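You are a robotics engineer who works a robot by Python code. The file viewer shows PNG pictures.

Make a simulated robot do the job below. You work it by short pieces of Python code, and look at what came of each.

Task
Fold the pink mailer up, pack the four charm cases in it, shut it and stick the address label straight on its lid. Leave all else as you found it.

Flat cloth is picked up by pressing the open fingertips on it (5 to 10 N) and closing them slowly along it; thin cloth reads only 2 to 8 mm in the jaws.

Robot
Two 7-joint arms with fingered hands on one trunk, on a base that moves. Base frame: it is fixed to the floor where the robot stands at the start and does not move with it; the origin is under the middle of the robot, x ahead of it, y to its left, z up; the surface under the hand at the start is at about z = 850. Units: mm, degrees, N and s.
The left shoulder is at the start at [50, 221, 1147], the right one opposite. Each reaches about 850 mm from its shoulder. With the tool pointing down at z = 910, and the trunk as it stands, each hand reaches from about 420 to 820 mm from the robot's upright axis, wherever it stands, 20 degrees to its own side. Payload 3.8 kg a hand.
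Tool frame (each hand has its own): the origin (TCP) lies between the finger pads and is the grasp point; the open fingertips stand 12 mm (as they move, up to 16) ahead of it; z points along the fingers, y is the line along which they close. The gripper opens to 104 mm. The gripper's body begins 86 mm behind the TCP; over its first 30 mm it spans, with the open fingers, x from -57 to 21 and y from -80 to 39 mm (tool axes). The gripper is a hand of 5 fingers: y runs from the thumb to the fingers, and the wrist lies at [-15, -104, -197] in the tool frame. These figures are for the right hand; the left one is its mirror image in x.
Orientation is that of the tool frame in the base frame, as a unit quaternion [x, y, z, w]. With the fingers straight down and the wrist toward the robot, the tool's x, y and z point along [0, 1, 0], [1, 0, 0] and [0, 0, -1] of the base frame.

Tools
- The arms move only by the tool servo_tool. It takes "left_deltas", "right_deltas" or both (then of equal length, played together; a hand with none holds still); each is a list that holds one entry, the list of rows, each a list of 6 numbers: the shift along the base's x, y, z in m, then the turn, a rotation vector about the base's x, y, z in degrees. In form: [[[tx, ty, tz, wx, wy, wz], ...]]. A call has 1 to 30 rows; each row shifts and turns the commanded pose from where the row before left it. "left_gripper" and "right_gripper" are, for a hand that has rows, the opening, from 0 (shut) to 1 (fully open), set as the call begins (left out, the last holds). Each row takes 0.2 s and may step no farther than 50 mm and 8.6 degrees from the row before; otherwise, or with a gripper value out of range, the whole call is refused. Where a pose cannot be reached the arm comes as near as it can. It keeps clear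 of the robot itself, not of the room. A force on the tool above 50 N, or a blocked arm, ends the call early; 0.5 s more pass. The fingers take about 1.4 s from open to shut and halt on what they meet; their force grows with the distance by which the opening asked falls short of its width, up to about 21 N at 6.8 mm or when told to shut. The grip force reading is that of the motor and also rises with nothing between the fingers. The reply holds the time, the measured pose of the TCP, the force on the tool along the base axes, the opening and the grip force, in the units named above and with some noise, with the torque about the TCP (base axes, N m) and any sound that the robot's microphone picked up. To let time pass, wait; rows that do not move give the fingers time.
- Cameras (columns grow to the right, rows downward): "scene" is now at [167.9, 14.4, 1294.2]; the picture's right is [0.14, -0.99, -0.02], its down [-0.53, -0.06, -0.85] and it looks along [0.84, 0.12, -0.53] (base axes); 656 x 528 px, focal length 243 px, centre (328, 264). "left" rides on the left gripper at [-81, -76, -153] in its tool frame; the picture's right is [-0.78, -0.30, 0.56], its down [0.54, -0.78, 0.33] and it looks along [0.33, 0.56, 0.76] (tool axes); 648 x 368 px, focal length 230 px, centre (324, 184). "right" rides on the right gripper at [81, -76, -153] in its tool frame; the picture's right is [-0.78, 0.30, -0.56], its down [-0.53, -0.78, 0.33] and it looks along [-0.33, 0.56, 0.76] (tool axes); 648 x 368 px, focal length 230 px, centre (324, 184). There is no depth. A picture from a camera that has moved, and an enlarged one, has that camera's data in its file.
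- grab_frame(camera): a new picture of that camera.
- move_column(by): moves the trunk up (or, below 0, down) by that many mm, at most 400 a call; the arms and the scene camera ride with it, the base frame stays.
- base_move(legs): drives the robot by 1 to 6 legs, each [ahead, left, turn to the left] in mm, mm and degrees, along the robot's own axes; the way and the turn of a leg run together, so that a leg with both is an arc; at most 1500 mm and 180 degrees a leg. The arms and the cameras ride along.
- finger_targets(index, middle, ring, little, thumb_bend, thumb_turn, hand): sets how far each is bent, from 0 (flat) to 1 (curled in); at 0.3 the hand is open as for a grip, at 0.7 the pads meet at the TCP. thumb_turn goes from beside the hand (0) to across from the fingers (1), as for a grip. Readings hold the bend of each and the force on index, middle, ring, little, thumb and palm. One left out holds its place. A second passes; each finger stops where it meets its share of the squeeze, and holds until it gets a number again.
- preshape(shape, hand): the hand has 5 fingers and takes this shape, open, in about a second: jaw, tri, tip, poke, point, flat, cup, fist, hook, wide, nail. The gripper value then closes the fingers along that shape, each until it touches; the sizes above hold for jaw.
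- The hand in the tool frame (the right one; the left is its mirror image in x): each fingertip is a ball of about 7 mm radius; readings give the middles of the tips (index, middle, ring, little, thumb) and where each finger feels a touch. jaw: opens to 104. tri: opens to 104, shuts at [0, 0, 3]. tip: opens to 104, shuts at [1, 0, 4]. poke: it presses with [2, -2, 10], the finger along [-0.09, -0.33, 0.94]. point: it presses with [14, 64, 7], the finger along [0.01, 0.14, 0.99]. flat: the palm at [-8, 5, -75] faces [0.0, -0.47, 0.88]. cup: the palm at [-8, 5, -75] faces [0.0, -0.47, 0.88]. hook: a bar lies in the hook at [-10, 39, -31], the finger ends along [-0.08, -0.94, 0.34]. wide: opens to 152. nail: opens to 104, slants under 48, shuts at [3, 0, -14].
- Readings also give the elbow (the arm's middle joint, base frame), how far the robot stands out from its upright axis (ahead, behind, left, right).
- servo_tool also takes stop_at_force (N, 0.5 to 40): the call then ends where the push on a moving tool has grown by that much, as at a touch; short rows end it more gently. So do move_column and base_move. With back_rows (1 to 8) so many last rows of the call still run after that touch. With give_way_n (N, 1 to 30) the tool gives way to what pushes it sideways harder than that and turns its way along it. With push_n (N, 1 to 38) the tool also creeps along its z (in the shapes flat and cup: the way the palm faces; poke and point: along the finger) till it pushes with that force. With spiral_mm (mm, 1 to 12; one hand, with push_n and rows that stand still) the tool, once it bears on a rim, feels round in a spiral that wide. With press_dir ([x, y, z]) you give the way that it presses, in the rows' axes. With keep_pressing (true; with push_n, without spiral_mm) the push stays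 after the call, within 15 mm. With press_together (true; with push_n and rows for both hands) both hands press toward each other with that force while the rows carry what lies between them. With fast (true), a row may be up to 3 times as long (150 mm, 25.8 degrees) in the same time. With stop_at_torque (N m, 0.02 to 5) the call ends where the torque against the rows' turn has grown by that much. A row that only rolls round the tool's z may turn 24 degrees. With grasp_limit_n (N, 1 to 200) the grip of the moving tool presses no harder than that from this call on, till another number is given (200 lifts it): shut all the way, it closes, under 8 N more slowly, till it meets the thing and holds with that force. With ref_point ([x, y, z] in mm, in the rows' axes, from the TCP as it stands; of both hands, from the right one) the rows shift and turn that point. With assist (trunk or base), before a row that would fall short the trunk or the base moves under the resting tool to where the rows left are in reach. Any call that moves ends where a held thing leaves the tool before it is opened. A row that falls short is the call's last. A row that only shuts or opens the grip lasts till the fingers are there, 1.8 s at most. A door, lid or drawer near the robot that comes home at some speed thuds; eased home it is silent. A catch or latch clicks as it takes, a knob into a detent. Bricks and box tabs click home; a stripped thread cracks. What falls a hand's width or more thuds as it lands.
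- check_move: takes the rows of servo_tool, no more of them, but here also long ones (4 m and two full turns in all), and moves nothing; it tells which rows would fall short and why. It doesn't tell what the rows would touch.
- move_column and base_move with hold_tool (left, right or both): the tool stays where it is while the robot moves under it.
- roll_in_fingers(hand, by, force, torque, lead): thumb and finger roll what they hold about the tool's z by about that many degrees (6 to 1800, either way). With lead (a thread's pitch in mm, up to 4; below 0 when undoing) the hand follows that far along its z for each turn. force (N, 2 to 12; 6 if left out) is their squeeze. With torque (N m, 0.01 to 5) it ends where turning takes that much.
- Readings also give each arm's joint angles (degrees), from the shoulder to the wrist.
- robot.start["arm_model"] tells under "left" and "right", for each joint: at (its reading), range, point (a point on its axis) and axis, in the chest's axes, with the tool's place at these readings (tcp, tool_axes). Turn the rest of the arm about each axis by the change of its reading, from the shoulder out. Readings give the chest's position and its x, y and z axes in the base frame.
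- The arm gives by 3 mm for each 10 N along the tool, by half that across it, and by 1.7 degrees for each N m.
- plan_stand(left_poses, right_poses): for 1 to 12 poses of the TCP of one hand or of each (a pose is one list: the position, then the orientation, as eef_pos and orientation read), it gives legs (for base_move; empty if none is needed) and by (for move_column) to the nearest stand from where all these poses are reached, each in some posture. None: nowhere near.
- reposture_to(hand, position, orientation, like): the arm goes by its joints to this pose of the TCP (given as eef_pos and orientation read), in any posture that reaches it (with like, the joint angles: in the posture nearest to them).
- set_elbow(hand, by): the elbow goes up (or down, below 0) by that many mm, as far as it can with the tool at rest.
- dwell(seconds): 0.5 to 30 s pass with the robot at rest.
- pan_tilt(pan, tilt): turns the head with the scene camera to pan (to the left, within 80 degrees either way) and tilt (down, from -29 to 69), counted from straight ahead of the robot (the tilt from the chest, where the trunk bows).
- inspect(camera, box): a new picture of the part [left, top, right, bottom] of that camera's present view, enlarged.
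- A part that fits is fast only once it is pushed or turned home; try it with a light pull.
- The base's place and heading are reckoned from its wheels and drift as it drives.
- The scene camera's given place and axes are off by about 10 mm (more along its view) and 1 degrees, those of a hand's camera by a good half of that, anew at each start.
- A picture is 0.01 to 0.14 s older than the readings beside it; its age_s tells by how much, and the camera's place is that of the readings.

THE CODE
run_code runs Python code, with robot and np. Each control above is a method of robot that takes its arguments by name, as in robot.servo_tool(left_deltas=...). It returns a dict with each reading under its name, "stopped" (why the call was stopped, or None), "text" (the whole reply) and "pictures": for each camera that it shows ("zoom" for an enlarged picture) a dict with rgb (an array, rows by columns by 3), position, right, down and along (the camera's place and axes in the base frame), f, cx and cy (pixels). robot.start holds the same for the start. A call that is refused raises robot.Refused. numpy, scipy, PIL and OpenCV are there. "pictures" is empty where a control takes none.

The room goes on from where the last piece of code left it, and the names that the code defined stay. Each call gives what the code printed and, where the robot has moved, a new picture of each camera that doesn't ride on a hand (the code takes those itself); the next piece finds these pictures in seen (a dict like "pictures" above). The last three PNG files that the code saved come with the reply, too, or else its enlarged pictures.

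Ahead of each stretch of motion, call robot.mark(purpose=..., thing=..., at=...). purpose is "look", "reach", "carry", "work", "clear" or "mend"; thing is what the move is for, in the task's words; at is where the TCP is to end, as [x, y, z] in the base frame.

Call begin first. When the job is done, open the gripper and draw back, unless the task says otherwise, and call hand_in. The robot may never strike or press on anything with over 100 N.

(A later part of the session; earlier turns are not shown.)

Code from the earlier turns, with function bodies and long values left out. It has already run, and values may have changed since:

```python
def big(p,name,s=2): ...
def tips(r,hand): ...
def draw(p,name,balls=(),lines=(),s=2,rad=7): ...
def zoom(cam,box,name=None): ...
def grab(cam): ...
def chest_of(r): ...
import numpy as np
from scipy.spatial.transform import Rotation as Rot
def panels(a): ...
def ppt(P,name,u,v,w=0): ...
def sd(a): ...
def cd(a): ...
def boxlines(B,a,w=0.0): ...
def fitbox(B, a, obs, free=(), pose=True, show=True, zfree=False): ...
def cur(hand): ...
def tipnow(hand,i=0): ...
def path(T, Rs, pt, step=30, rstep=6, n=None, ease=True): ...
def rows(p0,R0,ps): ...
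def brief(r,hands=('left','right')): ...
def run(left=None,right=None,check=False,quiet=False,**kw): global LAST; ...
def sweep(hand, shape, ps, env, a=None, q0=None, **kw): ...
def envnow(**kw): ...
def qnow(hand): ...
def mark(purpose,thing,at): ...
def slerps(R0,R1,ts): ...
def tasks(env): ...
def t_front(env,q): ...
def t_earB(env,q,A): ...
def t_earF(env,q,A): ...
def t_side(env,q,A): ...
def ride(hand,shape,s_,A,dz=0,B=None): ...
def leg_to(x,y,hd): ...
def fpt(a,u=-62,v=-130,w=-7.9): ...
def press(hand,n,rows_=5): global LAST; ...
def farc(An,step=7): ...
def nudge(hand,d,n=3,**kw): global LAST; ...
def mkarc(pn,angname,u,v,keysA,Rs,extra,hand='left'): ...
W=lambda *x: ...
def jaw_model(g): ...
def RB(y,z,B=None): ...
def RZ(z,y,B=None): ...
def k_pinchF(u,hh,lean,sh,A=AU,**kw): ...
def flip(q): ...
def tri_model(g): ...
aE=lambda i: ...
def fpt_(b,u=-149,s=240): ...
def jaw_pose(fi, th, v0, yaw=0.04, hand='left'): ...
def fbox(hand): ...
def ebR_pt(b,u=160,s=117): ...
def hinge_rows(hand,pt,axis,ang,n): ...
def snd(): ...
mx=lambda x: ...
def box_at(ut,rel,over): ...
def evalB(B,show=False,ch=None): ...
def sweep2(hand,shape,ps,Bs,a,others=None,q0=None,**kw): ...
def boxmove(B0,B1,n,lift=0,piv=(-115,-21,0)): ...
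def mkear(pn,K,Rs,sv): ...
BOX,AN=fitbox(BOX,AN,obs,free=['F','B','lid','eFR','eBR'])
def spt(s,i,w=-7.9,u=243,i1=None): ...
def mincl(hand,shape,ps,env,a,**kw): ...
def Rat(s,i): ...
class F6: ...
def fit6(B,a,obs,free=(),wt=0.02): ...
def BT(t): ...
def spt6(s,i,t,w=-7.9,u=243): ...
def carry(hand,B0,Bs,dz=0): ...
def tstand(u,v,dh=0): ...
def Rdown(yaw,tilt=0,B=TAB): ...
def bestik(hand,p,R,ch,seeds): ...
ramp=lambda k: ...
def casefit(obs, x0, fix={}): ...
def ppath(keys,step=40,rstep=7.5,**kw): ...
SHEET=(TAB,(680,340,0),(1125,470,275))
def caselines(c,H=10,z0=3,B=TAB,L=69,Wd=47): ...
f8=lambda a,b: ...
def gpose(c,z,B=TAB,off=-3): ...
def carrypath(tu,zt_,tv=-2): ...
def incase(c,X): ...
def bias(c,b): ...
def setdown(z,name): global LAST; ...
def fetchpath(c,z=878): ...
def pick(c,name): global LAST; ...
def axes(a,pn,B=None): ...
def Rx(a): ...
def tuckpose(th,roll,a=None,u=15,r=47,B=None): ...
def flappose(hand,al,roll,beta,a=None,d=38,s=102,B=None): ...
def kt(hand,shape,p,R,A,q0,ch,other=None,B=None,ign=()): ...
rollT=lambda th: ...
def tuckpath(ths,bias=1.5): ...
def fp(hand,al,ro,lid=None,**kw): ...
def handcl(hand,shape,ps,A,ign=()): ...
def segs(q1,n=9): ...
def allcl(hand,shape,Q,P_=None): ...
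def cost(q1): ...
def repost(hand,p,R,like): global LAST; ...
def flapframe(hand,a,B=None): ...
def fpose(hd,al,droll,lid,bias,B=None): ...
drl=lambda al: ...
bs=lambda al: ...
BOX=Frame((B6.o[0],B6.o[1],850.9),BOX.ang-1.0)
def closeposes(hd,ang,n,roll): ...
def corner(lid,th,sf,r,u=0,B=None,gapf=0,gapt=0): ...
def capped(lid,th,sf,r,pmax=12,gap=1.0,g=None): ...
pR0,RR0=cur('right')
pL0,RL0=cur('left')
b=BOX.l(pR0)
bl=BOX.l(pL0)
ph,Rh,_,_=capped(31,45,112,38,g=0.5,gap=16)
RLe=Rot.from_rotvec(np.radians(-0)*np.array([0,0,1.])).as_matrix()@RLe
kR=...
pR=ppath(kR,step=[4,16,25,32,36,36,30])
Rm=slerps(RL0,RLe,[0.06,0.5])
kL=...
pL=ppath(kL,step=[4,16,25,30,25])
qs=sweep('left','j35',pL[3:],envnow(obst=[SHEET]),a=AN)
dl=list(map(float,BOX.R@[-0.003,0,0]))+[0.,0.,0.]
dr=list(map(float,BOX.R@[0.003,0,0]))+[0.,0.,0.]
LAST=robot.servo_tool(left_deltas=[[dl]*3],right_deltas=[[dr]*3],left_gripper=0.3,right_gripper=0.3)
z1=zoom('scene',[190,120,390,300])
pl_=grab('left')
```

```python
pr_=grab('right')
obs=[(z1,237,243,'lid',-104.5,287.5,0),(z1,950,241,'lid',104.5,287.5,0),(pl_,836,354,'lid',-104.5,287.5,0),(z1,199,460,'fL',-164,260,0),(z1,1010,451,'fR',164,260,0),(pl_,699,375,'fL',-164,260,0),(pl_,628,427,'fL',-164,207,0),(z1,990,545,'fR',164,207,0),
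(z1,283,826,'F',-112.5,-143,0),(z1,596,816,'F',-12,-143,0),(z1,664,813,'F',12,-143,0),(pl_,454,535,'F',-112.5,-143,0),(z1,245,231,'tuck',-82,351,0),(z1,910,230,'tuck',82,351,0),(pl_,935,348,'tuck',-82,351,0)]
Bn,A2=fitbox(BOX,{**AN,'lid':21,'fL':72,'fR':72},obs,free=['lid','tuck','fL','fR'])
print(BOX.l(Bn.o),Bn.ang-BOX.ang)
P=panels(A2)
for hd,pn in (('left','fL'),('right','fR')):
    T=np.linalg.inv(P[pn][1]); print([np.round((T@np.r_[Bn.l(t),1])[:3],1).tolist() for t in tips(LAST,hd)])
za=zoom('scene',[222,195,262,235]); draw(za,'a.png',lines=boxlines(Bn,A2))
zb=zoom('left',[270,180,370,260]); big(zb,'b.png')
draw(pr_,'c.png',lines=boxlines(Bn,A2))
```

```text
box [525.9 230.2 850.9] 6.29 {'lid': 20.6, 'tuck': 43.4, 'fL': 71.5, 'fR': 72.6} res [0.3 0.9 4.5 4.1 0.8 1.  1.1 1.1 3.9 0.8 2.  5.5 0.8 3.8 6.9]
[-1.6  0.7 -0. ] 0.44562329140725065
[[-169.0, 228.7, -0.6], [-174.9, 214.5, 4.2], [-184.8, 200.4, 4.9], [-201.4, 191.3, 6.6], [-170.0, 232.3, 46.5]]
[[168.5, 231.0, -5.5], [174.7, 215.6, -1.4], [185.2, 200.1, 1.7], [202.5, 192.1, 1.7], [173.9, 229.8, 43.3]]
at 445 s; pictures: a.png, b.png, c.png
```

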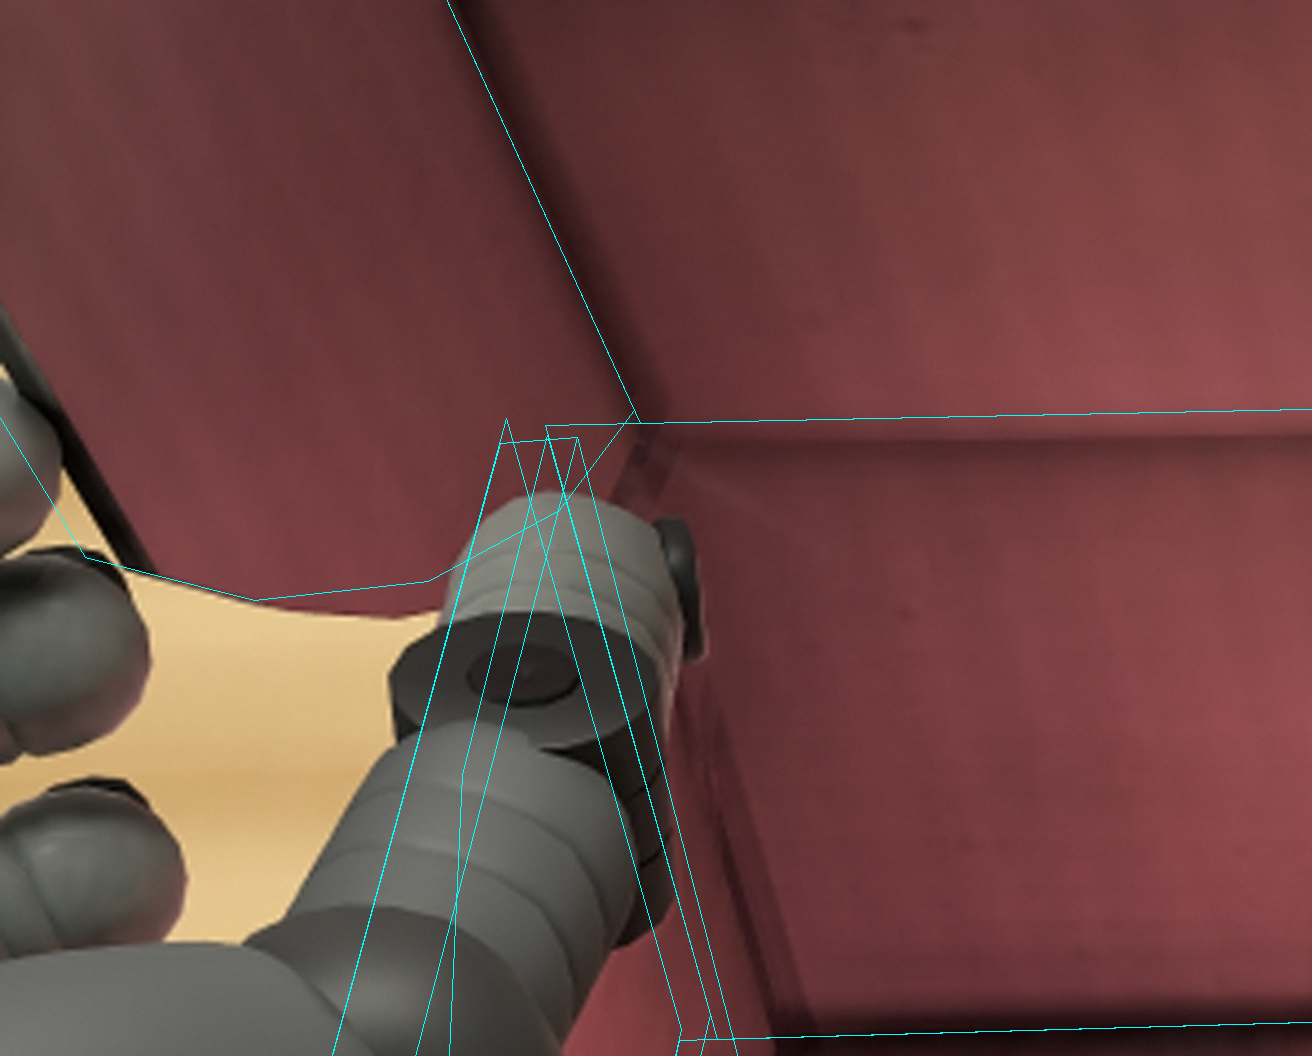

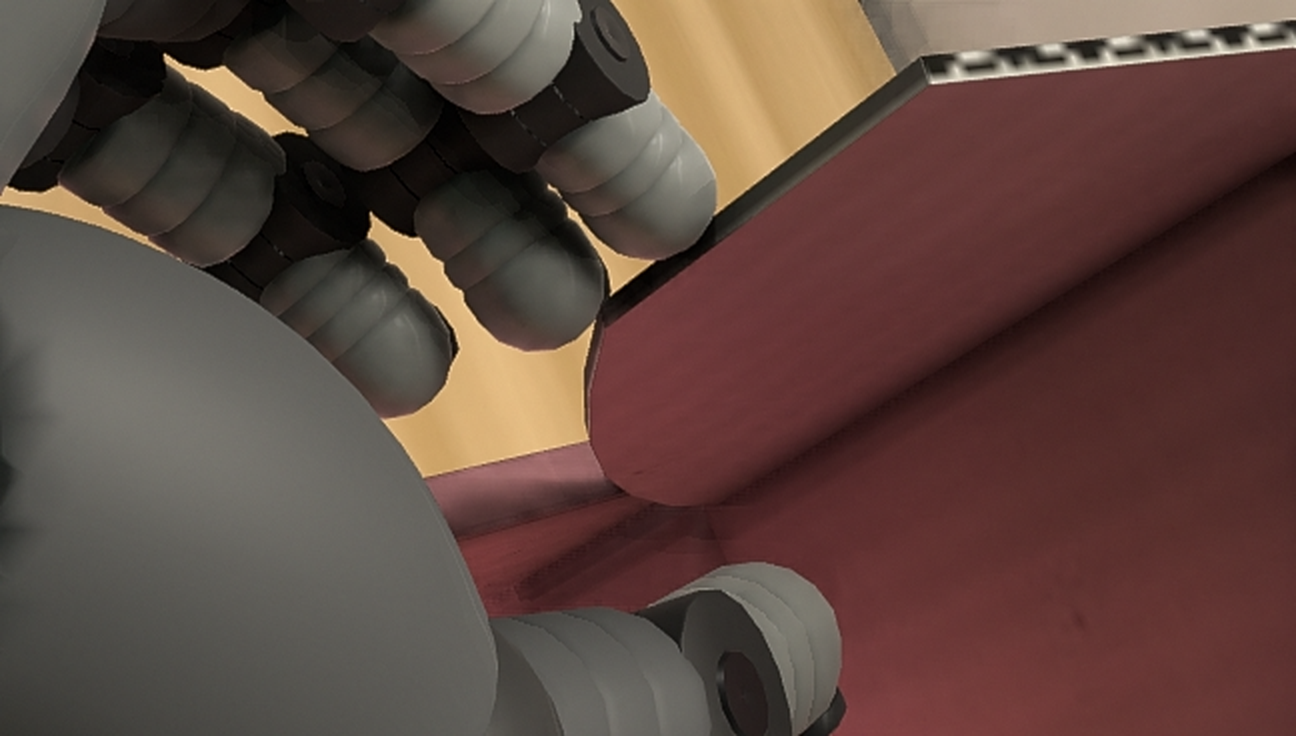

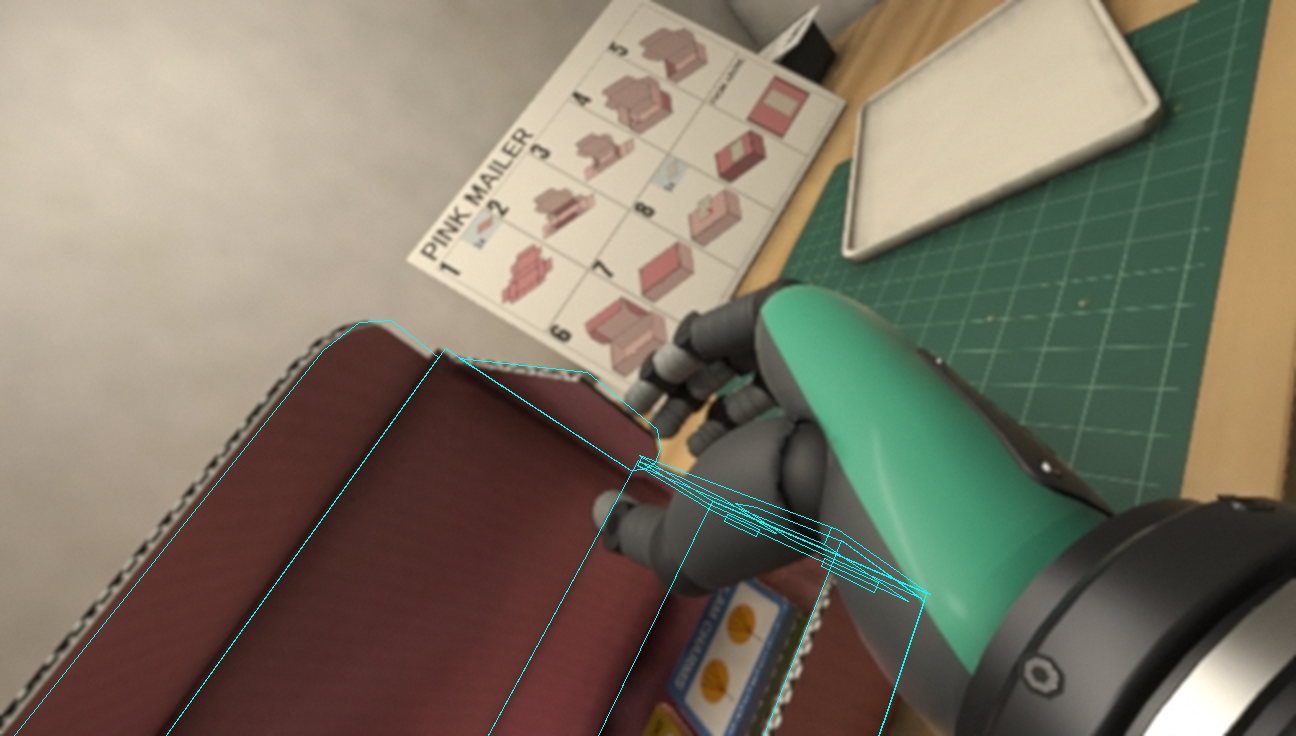

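```python
BOX=Bn; AN.update(lid=20.6,tuck=43.5,fL=72,fR=72)
def Rside(hd,lag,tilt,roll):
    # right hand: z inward, y toward the hinge; then yaw, tilt (finger tips down), roll (thumb up)
    sg=1 if hd=='right' else -1; g=90-lag
    z=np.array([-cd(g),sd(g),0]); y=np.array([sd(g),cd(g),0])
    M=Rot.from_euler('x',-roll,degrees=True).as_matrix()@Rot.from_euler('y',-tilt,degrees=True).as_matrix()
    z=M@z; y=M@y; z[0]*=sg; y[0]*=sg
    return RB(y,z)
GI=0.45
def ipt(hd,g=GI): return np.array([6*(1 if hd=='right' else -1),7+52*g,4.0])
def ipose(hd,al,lid,lag,tilt,roll,s=119,d=23,gap=0,g=GI):
    sg=1 if hd=='right' else -1; A={**AN,'fL':al,'fR':al,'lid':lid}; R=Rside(hd,lag,tilt,roll)
    return BOX.w(ppt(panels(A),'fR' if sg>0 else 'fL',sg*(104.5+d),142+s,-7.85-gap))-R@ipt(hd,g),R,A
ch=chest_of(LAST)
for lag,tilt in [(68,14),(72,18)]:
    q=qnow('right'); ql=qnow('left')
    for al,lid,roll in [(50,21,12),(90,21,12),(90,40,2),(90,55,-6),(90,62,-10)]:
        p,R,A=ipose('right',al,lid,lag,tilt,roll); q,t=kt('right','j45',p,R,A,q,ch); pl,Rl,A=ipose('left',al,lid,lag,tilt,roll); ql,tl=kt('left','j45',pl,Rl,A,ql,ch)
        print(lag,al,lid,t,'|',tl.split(' e')[0],np.round(BOX.l(p+R@ipt('right'))),np.round(BOX.l(p+R@[0,-31,3])))
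print(np.round(BOX.R.T@Rside('right',68,14,12),2).T,np.round(BOX.R.T@cur('right')[1],2).T)
```

```text
68 50 21 [36, 59, -33, 125, 35, -37, 117] e0 fR:-5 lid:13 tuck:30 sR:67 | [41, 63, -36, 118, 56, -28, 98] [125.  24. 176.] [105. -34. 177.]
68 90 21 [27, 48, -23, 127, 34, -44, 107] e0 fR:-3 lid:15 tuck:29 tR:59 | [28, 51, -20, 120, 53, -38, 90] [112.  14. 172.] [ 92. -44. 173.]
68 90 40 [9, 45, -18, 130, 19, -30, 105] e0 fR:-3 lid:15 tuck:29 tR:34 | [11, 48, -13, 124, 46, -24, 82] [112. -16. 147.] [ 92. -74. 138.]
68 90 55 [-1, 39, -16, 128, 7, -17, 103] e0 fR:-3 tR:11 sR:11 iR:14 | [3, 48, -15, 122, 44, -9, 74] [112. -34. 120.] [ 92. -89. 103.]
68 90 62 [-4, 35, -15, 125, 4, -9, 99] e0 fR:-3 tR:-1 sR:-1 eFR:2 | [2, 48, -17, 120, 45, -1, 71] [112. -39. 107.] [ 92. -94.  86.]
72 50 21 [40, 61, -35, 122, 47, -36, 105] e0 fR:-4 lid:14 tuck:30 sR:70 | [45, 64, -38, 115, 70, -30, 84] [125.  24. 176.] [110. -36. 177.]
72 90 21 [29, 50, -22, 125, 45, -45, 97] e0 fR:-3 lid:15 tuck:29 tR:62 | [31, 52, -21, 118, 64, -41, 80] [112.  14. 172.] [ 97. -45. 174.]
72 90 40 [12, 47, -16, 130, 32, -32, 93] e0 fR:-3 lid:15 tuck:29 tR:38 | [13, 49, -12, 123, 59, -29, 69] [112. -16. 147.] [ 97. -75. 138.]
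72 90 55 [2, 43, -15, 128, 22, -19, 89] e0 fR:-3 tR:12 sR:12 iR:15 | [5, 50, -14, 122, 63, -14, 56] [112. -34. 120.] [ 97. -91. 103.]
72 90 62 [-2, 41, -15, 126, 18, -12, 87] e0 fR:-3 tR:1 sR:1 eFR:4 | [6, 55, -20, 120, 66, -2, 52] [112. -39. 107.] [ 97. -95.  85.]
[[-0.2  0.2  0.9]
 [ 0.4  0.9 -0.1]
 [-0.9  0.3 -0.3]] [[-0.   0.1  1. ]
 [ 0.9  0.3 -0. ]
 [-0.3  0.9 -0.1]]
at 445 s; pictures: none, as the robot has not moved
```

```python
LG,TI=70,18
rl=lambda lid:np.interp(lid,[21,60],[12,6])
def toflap(hd):
    sg=1 if hd=='right' else -1; pc,Rc=cur(hd); t0=pc+Rc@ipt(hd,0.3); pe,Re,_=ipose(hd,50,20.6,LG,TI,12,gap=3); te=pe+Re@ipt(hd)
    Rm=slerps(Rc,Re,[0.12,0.55])
    b=BOX.l(t0); T=[t0,BOX.w(b+[sg*26,2,3]),BOX.w((sg*150,10,156)),te]
    ps=path(T,[Rc]+Rm+[Re],ipt(hd),step=[10,14,12],rstep=6,n=11)
    return ps
tR_=toflap('right'); tL_=toflap('left')
A48={**AN,'fL':48,'fR':48}
for hd,ps in (('right',tR_),('left',tL_)): print([handcl(hd,'j45',[x],A48)[0] for x in ps[2:]])
push=[(58,20.6),(67,20.6),(76,21),(84,21.5),(90,23)]; down=[(91,l) for l in (27,32,37,42,47,52,56,59)]
def seq(hd,ks,gap): return [ipose(hd,a,l,LG,TI,rl(l),gap=gap(a))[:2] for a,l in ks]
gp=lambda a:np.interp(a,[50,90],[0.5,-1.5])
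print(handcl('right','j45',seq('right',down[-1:],gp),{**AN,'fR':90,'fL':90,'lid':59},ign=('fR',)))
run(left=tL_+seq('left',push+down,gp),right=tR_+seq('right',push+down,gp),check=True)
qs=sweep('right','j45',tR_+seq('right',push+down,gp),envnow(obst=[SHEET]),a=AN); print(max(q[3] for q in qs))
```

```text
[('fR', (4.5, 0)), ('fR', (0.7, 0)), ('fR', (-2.6, 0)), ('fR', (-1.4, 0)), ('fR', (0.5, 0)), ('fR', (0.4, 0)), ('fR', (0.0, 0)), ('fR', (-0.8, 0)), ('fR', (-1.5, 0))]
[('fL', (4.3, 0)), ('fL', (1.2, 0)), ('fL', (-3.4, 0)), ('fL', (-2.2, 0)), ('fL', (0.7, 0)), ('fL', (0.5, 0)), ('fL', (0.2, 0)), ('fL', (-0.8, 0)), ('fL', (-1.5, 0))]
[('sR', (4.4, 0)), ('tR', (4.4, 0)), ('eFR', (7.4, 0)), ('iR', (8.1, 0)), ('tuck', (15.4, 0))]
rows 24 max step {'left': (np.float64(12.7), np.float64(6.8)), 'right': (np.float64(12.5), np.float64(6.6))}
['every row is in reach']
right sweep 24 [('fR', (-9.0, 17)), ('-ikerr', (-0.0, 23)), ('sR', (4.4, 23)), ('tR', (4.4, 23)), ('eFR', (7.4, 23)), ('iR', (8.1, 23))] q end [6, 47, -17, 132, 24, -33, 99]
133.08711259747307
at 445 s; pictures: scene
```

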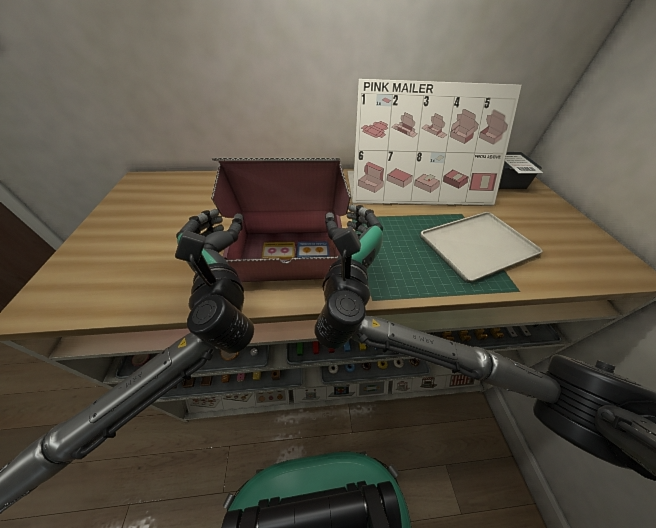

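```python
def toflap(hd):
    sg=1 if hd=='right' else -1; pc,Rc=cur(hd); t0=pc+Rc@ipt(hd,0.3); pe,Re,_=ipose(hd,50,20.6,LG,TI,12,gap=4); te=pe+Re@ipt(hd)
    Rm=slerps(Rc,Re,[0.12,0.55])
    b=BOX.l(t0); T=[t0,BOX.w(b+[sg*31,2,3]),BOX.w((sg*155,15,156)),te]
    return path(T,[Rc]+Rm+[Re],ipt(hd),step=[10,14,12],rstep=6,n=11)
tR_=toflap('right'); tL_=toflap('left')
mark('mend','lid flaps',tR_[-1][0])
run(left=tL_,right=tR_,left_gripper=GI,right_gripper=GI)
print(np.round(BOX.l(tipnow('left')),1),np.round(BOX.l(tipnow('right')),1),np.round(LAST['right_fingertips'],1))
pl_=grab('left'); draw(pl_,'b.png',lines=boxlines(BOX,A48),balls=list(tips(LAST,'left')))
z1=zoom('scene',[190,120,390,300]); draw(z1,'c.png',lines=boxlines(BOX,A48))
pr_=grab('right'); draw(pr_,'a.png',lines=boxlines(BOX,A48),balls=list(tips(LAST,'right')))
```

```text
t 448.0 stopped None []
  left tip(box) [-128.7   31.9  176.6] F [0.8, -0.4, 0.4] ff [0.0, 0.0, 0.0, 0.0, 0.0, 0.0] w 46.8 q [59, 69, -56, 115, 65, -24, 94]
  right tip(box) [129.4  28.6 178.6] F [0.4, -1.3, -0.4] ff [0.0, 0.0, 0.0, 0.0, 0.0, 0.0] w 47.5 q [52, 67, -49, 123, 40, -32, 118]
  extra: ["left joints allow a turn about the tool's z of: [10.0, -140.0]", "right joints allow a turn about the tool's z of: [120.0, -360.0]"]
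[-128.7   31.9  176.6] [129.4  28.6 178.6] [[  6.7  31.    3.2]
 [-10.7  29.9   4.1]
 [-27.5  30.8   0.2]
 [-41.3  33.6 -11.8]
 [  1.  -31.2   3.3]]
at 448 s; pictures: scene, b.png, c.png, a.png
```

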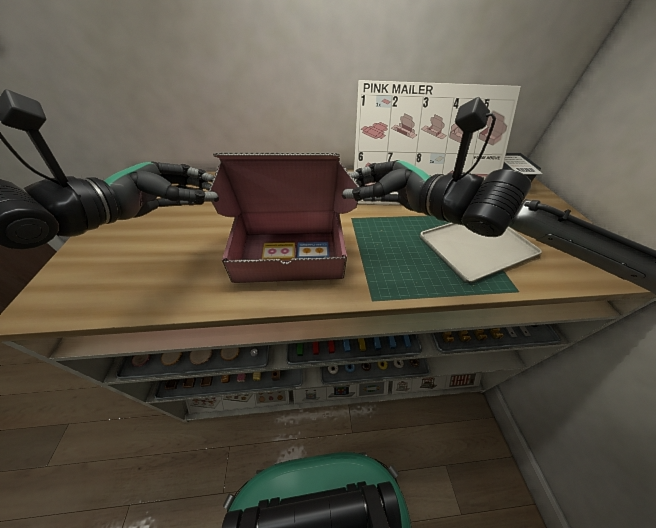

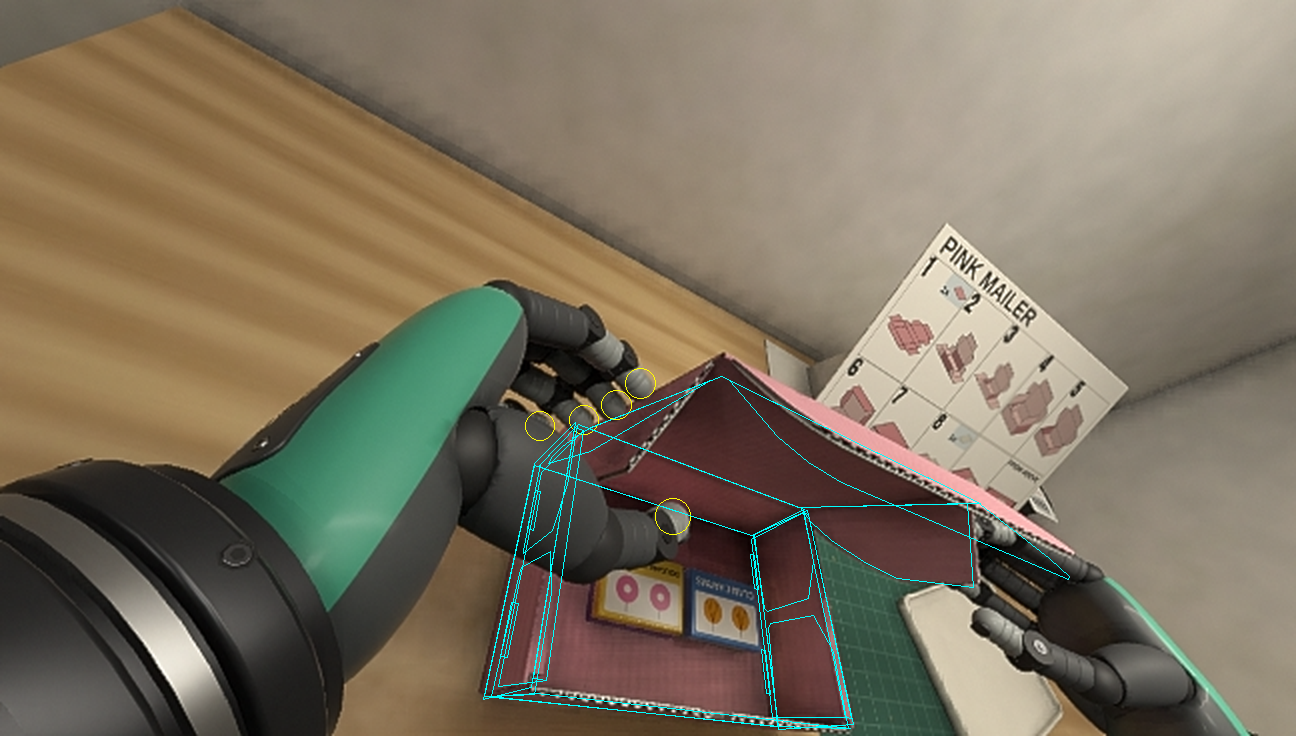

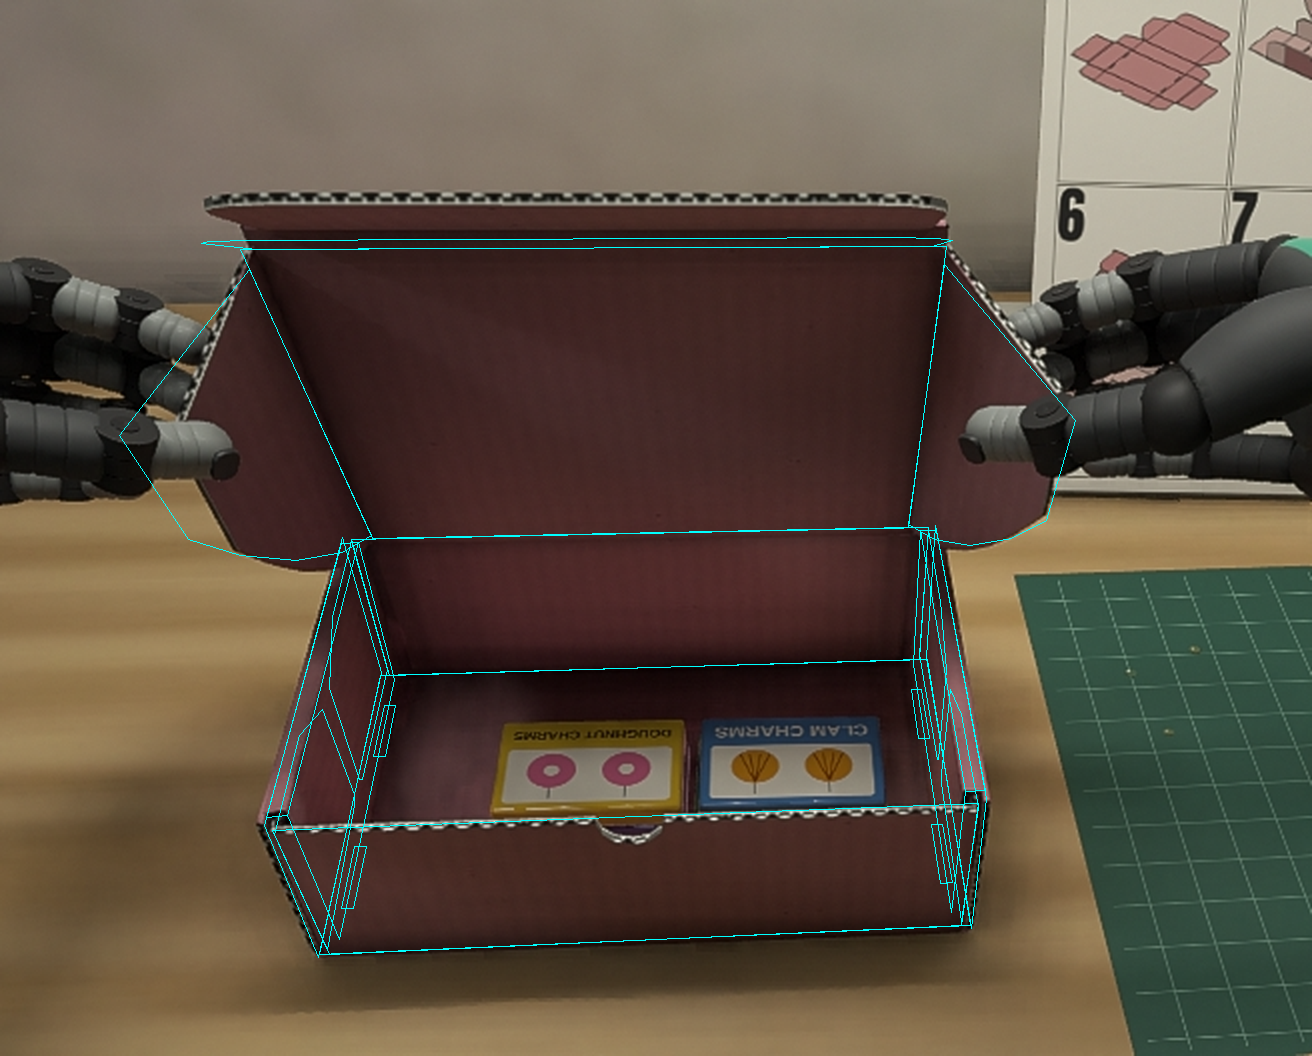

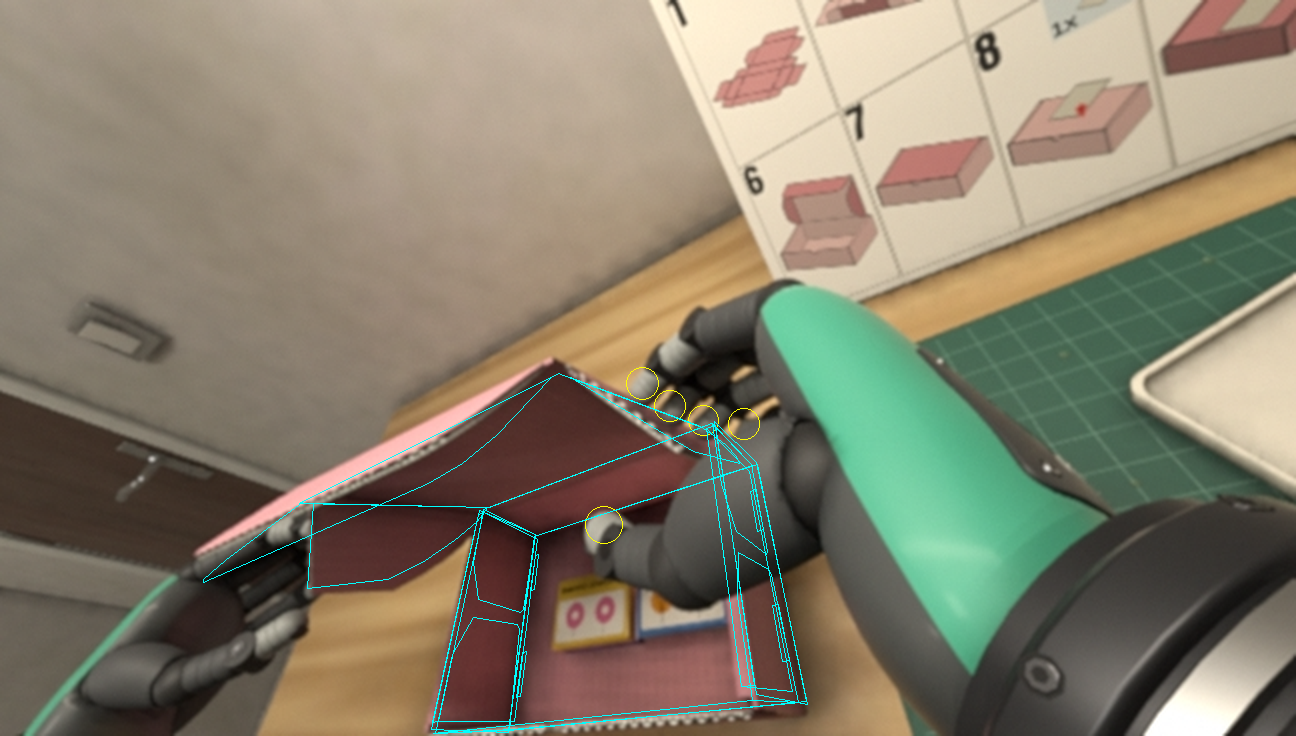

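```python
obs=[(z1,240,229,'lid',-104.5,287.5,0),(z1,949,227,'lid',104.5,287.5,0),(pl_,725,353,'lid',-104.5,287.5,0),(pr_,555,358,'lid',104.5,287.5,0),(pl_,629,470,'fL',-164,260,0),(pr_,680,450,'fR',164,260,0),(pl_,979,587,'fR',164,260,0),(z1,1047,517,'fR',164,207,0),(z1,236,553,'fL',-164,207,0),(z1,245,196,'tuck',-82,351,0),(z1,910,198,'tuck',82,351,0)]
_,A2=fitbox(BOX,{**AN,'lid':17,'fL':62,'fR':50},obs,free=['lid','tuck','fL','fR'],pose=False)
l0=float(A2['lid']); AN.update(tuck=float(A2['tuck']))
push=[(54,l0),(63,l0),(72,l0),(80,l0+0.5),(87,l0+1.5),(91,l0+4),(91,l0+9),(91,l0+14)]
sL_=seq('left',push,gp); sR_=seq('right',push,gp)
mark('work','lid flaps',ipose('right',91,59,LG,TI,6)[0])
run(left=sL_,right=sR_,stop_at_force=12)
print(fbox('left'),fbox('right'),np.round(BOX.l(tipnow('left')),1),np.round(BOX.l(tipnow('right')),1))
A1={**AN,'fL':90,'fR':90,'lid':l0+14}
pl_=grab('left'); draw(pl_,'b.png',lines=boxlines(BOX,A1),balls=list(tips(LAST,'left')))
z1=zoom('scene',[190,120,390,300]); draw(z1,'c.png',lines=boxlines(BOX,A1))
pr_=grab('right'); draw(pr_,'a.png',lines=boxlines(BOX,A1),balls=list(tips(LAST,'right')))
```

```text
box [525.9 230.2 850.9] 6.28 {'lid': 17.5, 'tuck': 42.3, 'fL': 67.7, 'fR': 53.6} res [1.1 1.4 3.7 0.9 1.9 1.1 5.1 4.  0.6 1.6 4.7]
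t 450.5 stopped None [('left_touch', [[-8.8, 30.6, 11.2], None, None, None, None]), ('right_touch', [[10.0, 32.6, 11.5], None, None, None, None])]
  left tip(box) [-112.9   -6.   160.3] F [-0.5, 3.2, -0.2] ff [3.6, 0.1, 0.0, 0.0, 0.1, 0.0] w 46.1 q [49, 72, -51, 123, 46, -22, 110]
  right tip(box) [113.4  -4.3 161.2] F [1.2, -4.0, 1.9] ff [4.3, 0.1, 0.0, 0.0, 0.0, 0.0] w 47.3 q [45, 67, -48, 130, 25, -34, 129]
  extra: ['left_touch: [[-8.8, 30.6, 11.2], -, -, -, -]', 'right_touch: [[10.0, 32.6, 11.5], -, -, -, -]', "left joints allow a turn about the tool's z of: [360.0, -160.0]", "right joints allow a turn about the tool's z of: [110.0, -360.0]"]
[-3.2 -0.1 -0.2] [4.1 0.8 1.9] [-112.9   -6.   160.3] [113.4  -4.3 161.2]
at 451 s; pictures: scene, b.png, c.png, a.png
```

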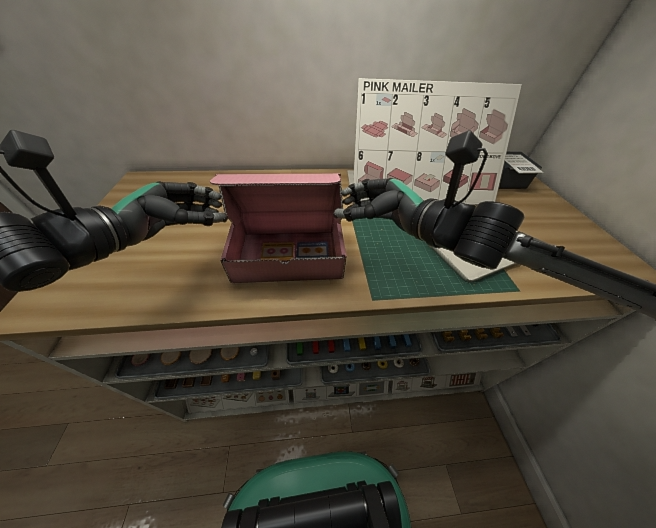

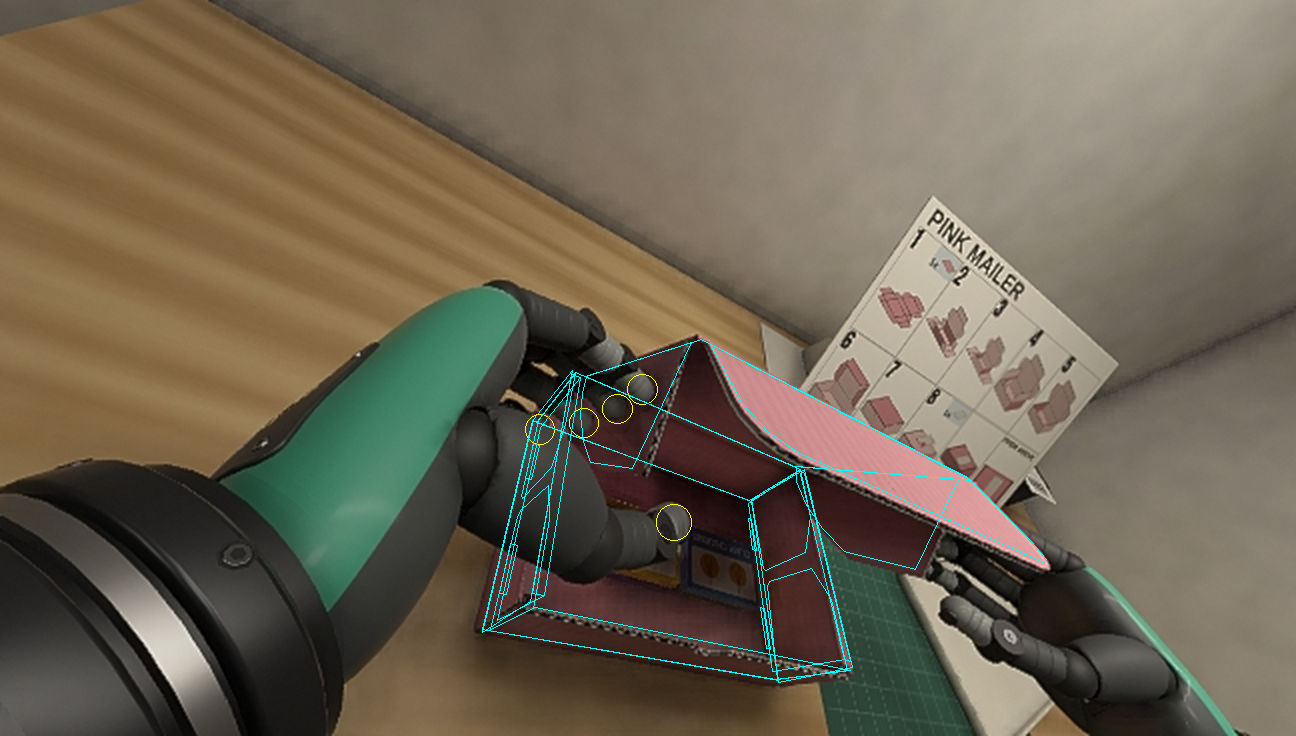

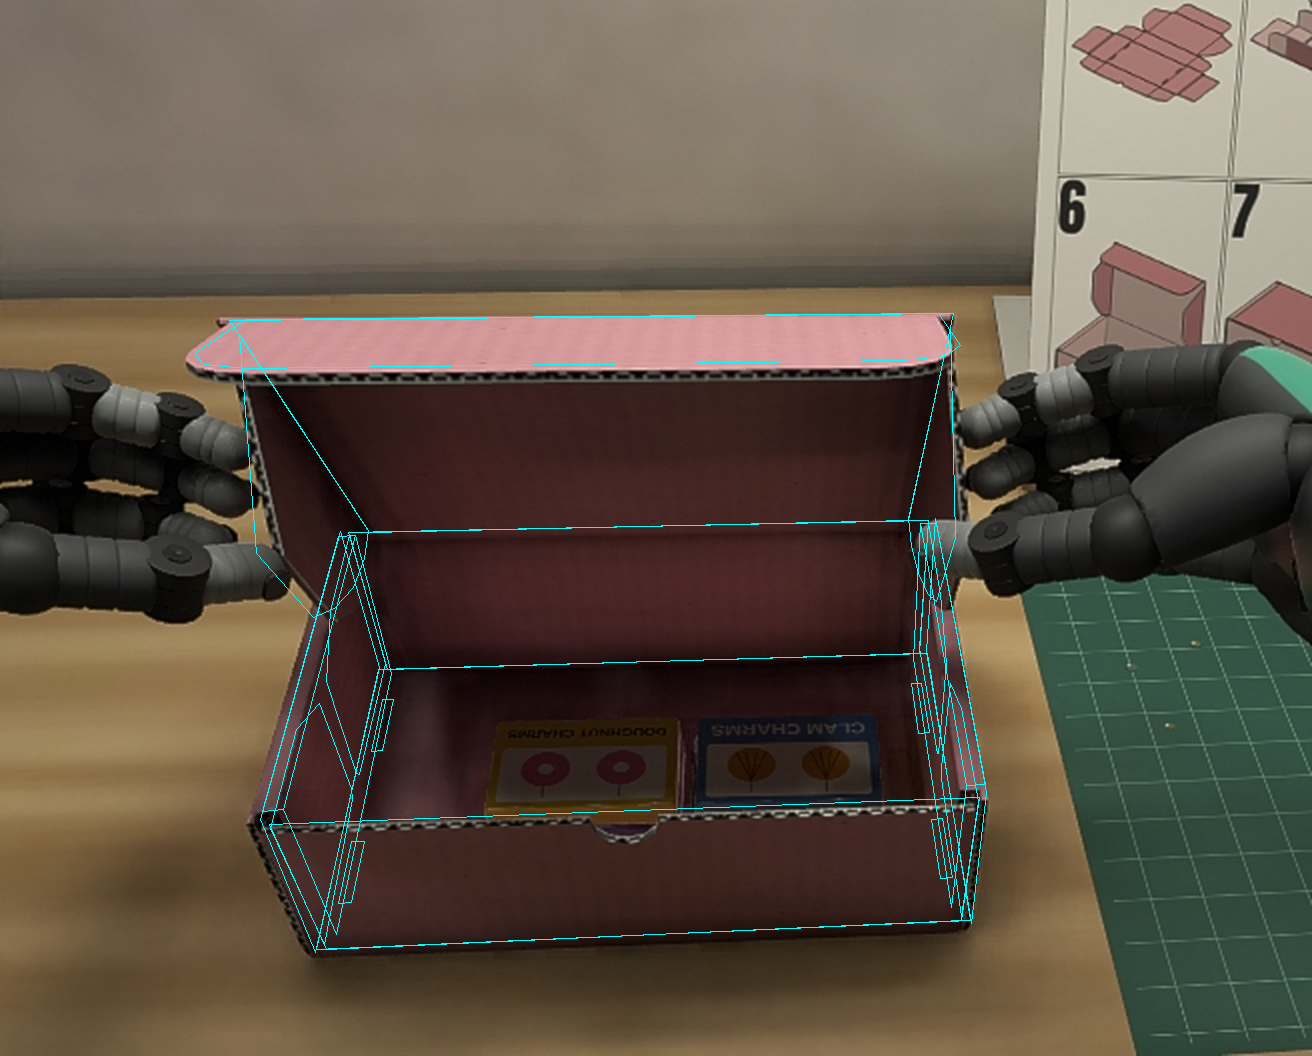

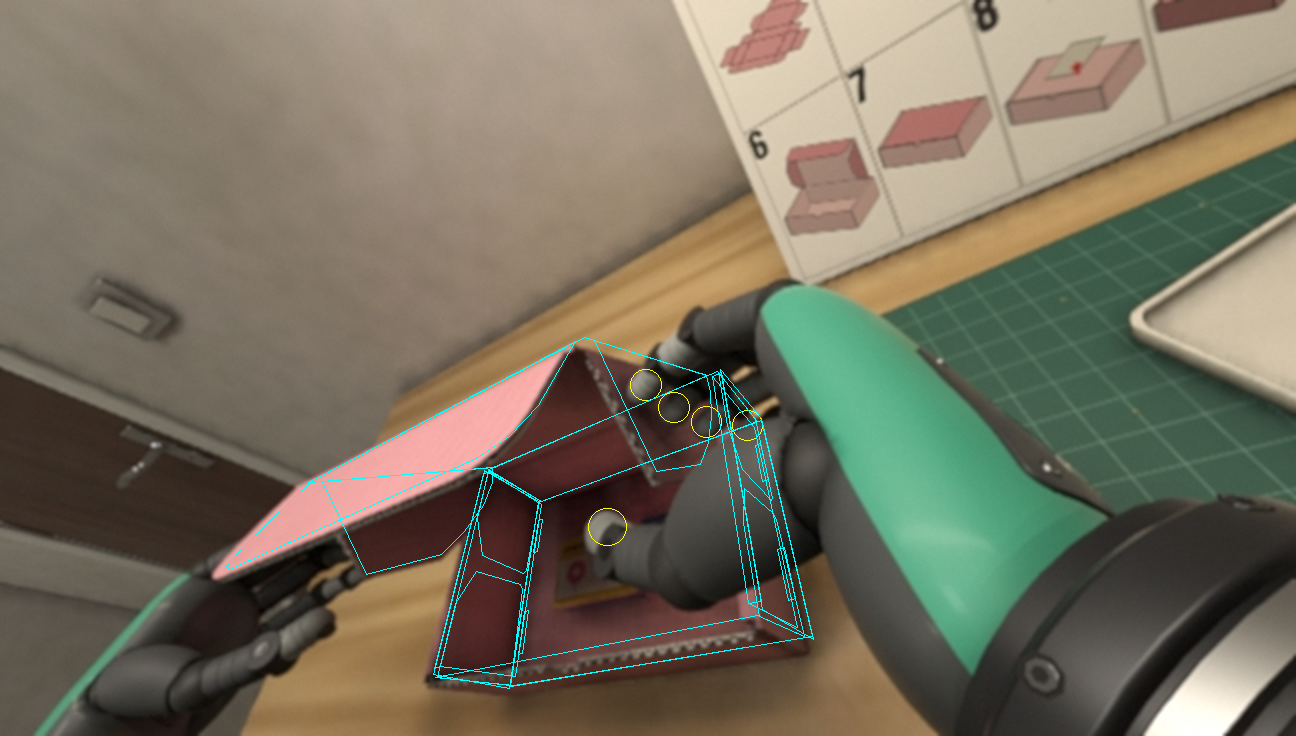

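```python
down=[(91,l) for l in (36,41,46,51,55,59)]
dL_=seq('left',down,gp); dR_=seq('right',down,gp)
mark('work','lid of the pink mailer',dR_[-1][0])
LAST=robot.servo_tool(left_deltas=[rows(*sL_[-1],dL_)],right_deltas=[rows(*sR_[-1],dR_)],stop_at_force=7); brief(LAST)
print(fbox('left'),fbox('right'),np.round(BOX.l(tipnow('left')),1),np.round(BOX.l(tipnow('right')),1))
A1={**AN,'fL':90,'fR':90,'lid':59}
pl_=grab('left'); draw(pl_,'b.png',lines=boxlines(BOX,A1),balls=list(tips(LAST,'left')))
z1=zoom('scene',[190,150,390,310]); draw(z1,'c.png',lines=boxlines(BOX,A1))
pr_=grab('right'); draw(pr_,'a.png',lines=boxlines(BOX,A1),balls=list(tips(LAST,'right')))
```

```text
t 453.5 stopped None []
  left tip(box) [-111.3  -40.6  111.4] F [0.2, 0.5, -0.2] ff [0.1, 0.1, 0.0, 0.0, 0.1, 0.1] w 46.5 q [24, 72, -37, 127, 18, -15, 125]
  right tip(box) [110.6 -38.1 111.7] F [-0.5, 0.0, 0.3] ff [0.0, 0.0, 0.0, 0.0, 0.0, 0.1] w 46.7 q [26, 67, -42, 132, 0, -29, 140]
  extra: ["left joints allow a turn about the tool's z of: [360.0, -170.0]", "right joints allow a turn about the tool's z of: [160.0, -360.0]"]
[-0.5  0.3 -0.2] [-0.1 -0.5  0.3] [-111.3  -40.6  111.4] [110.6 -38.1 111.7]
at 453 s; pictures: scene, b.png, c.png, a.png
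```

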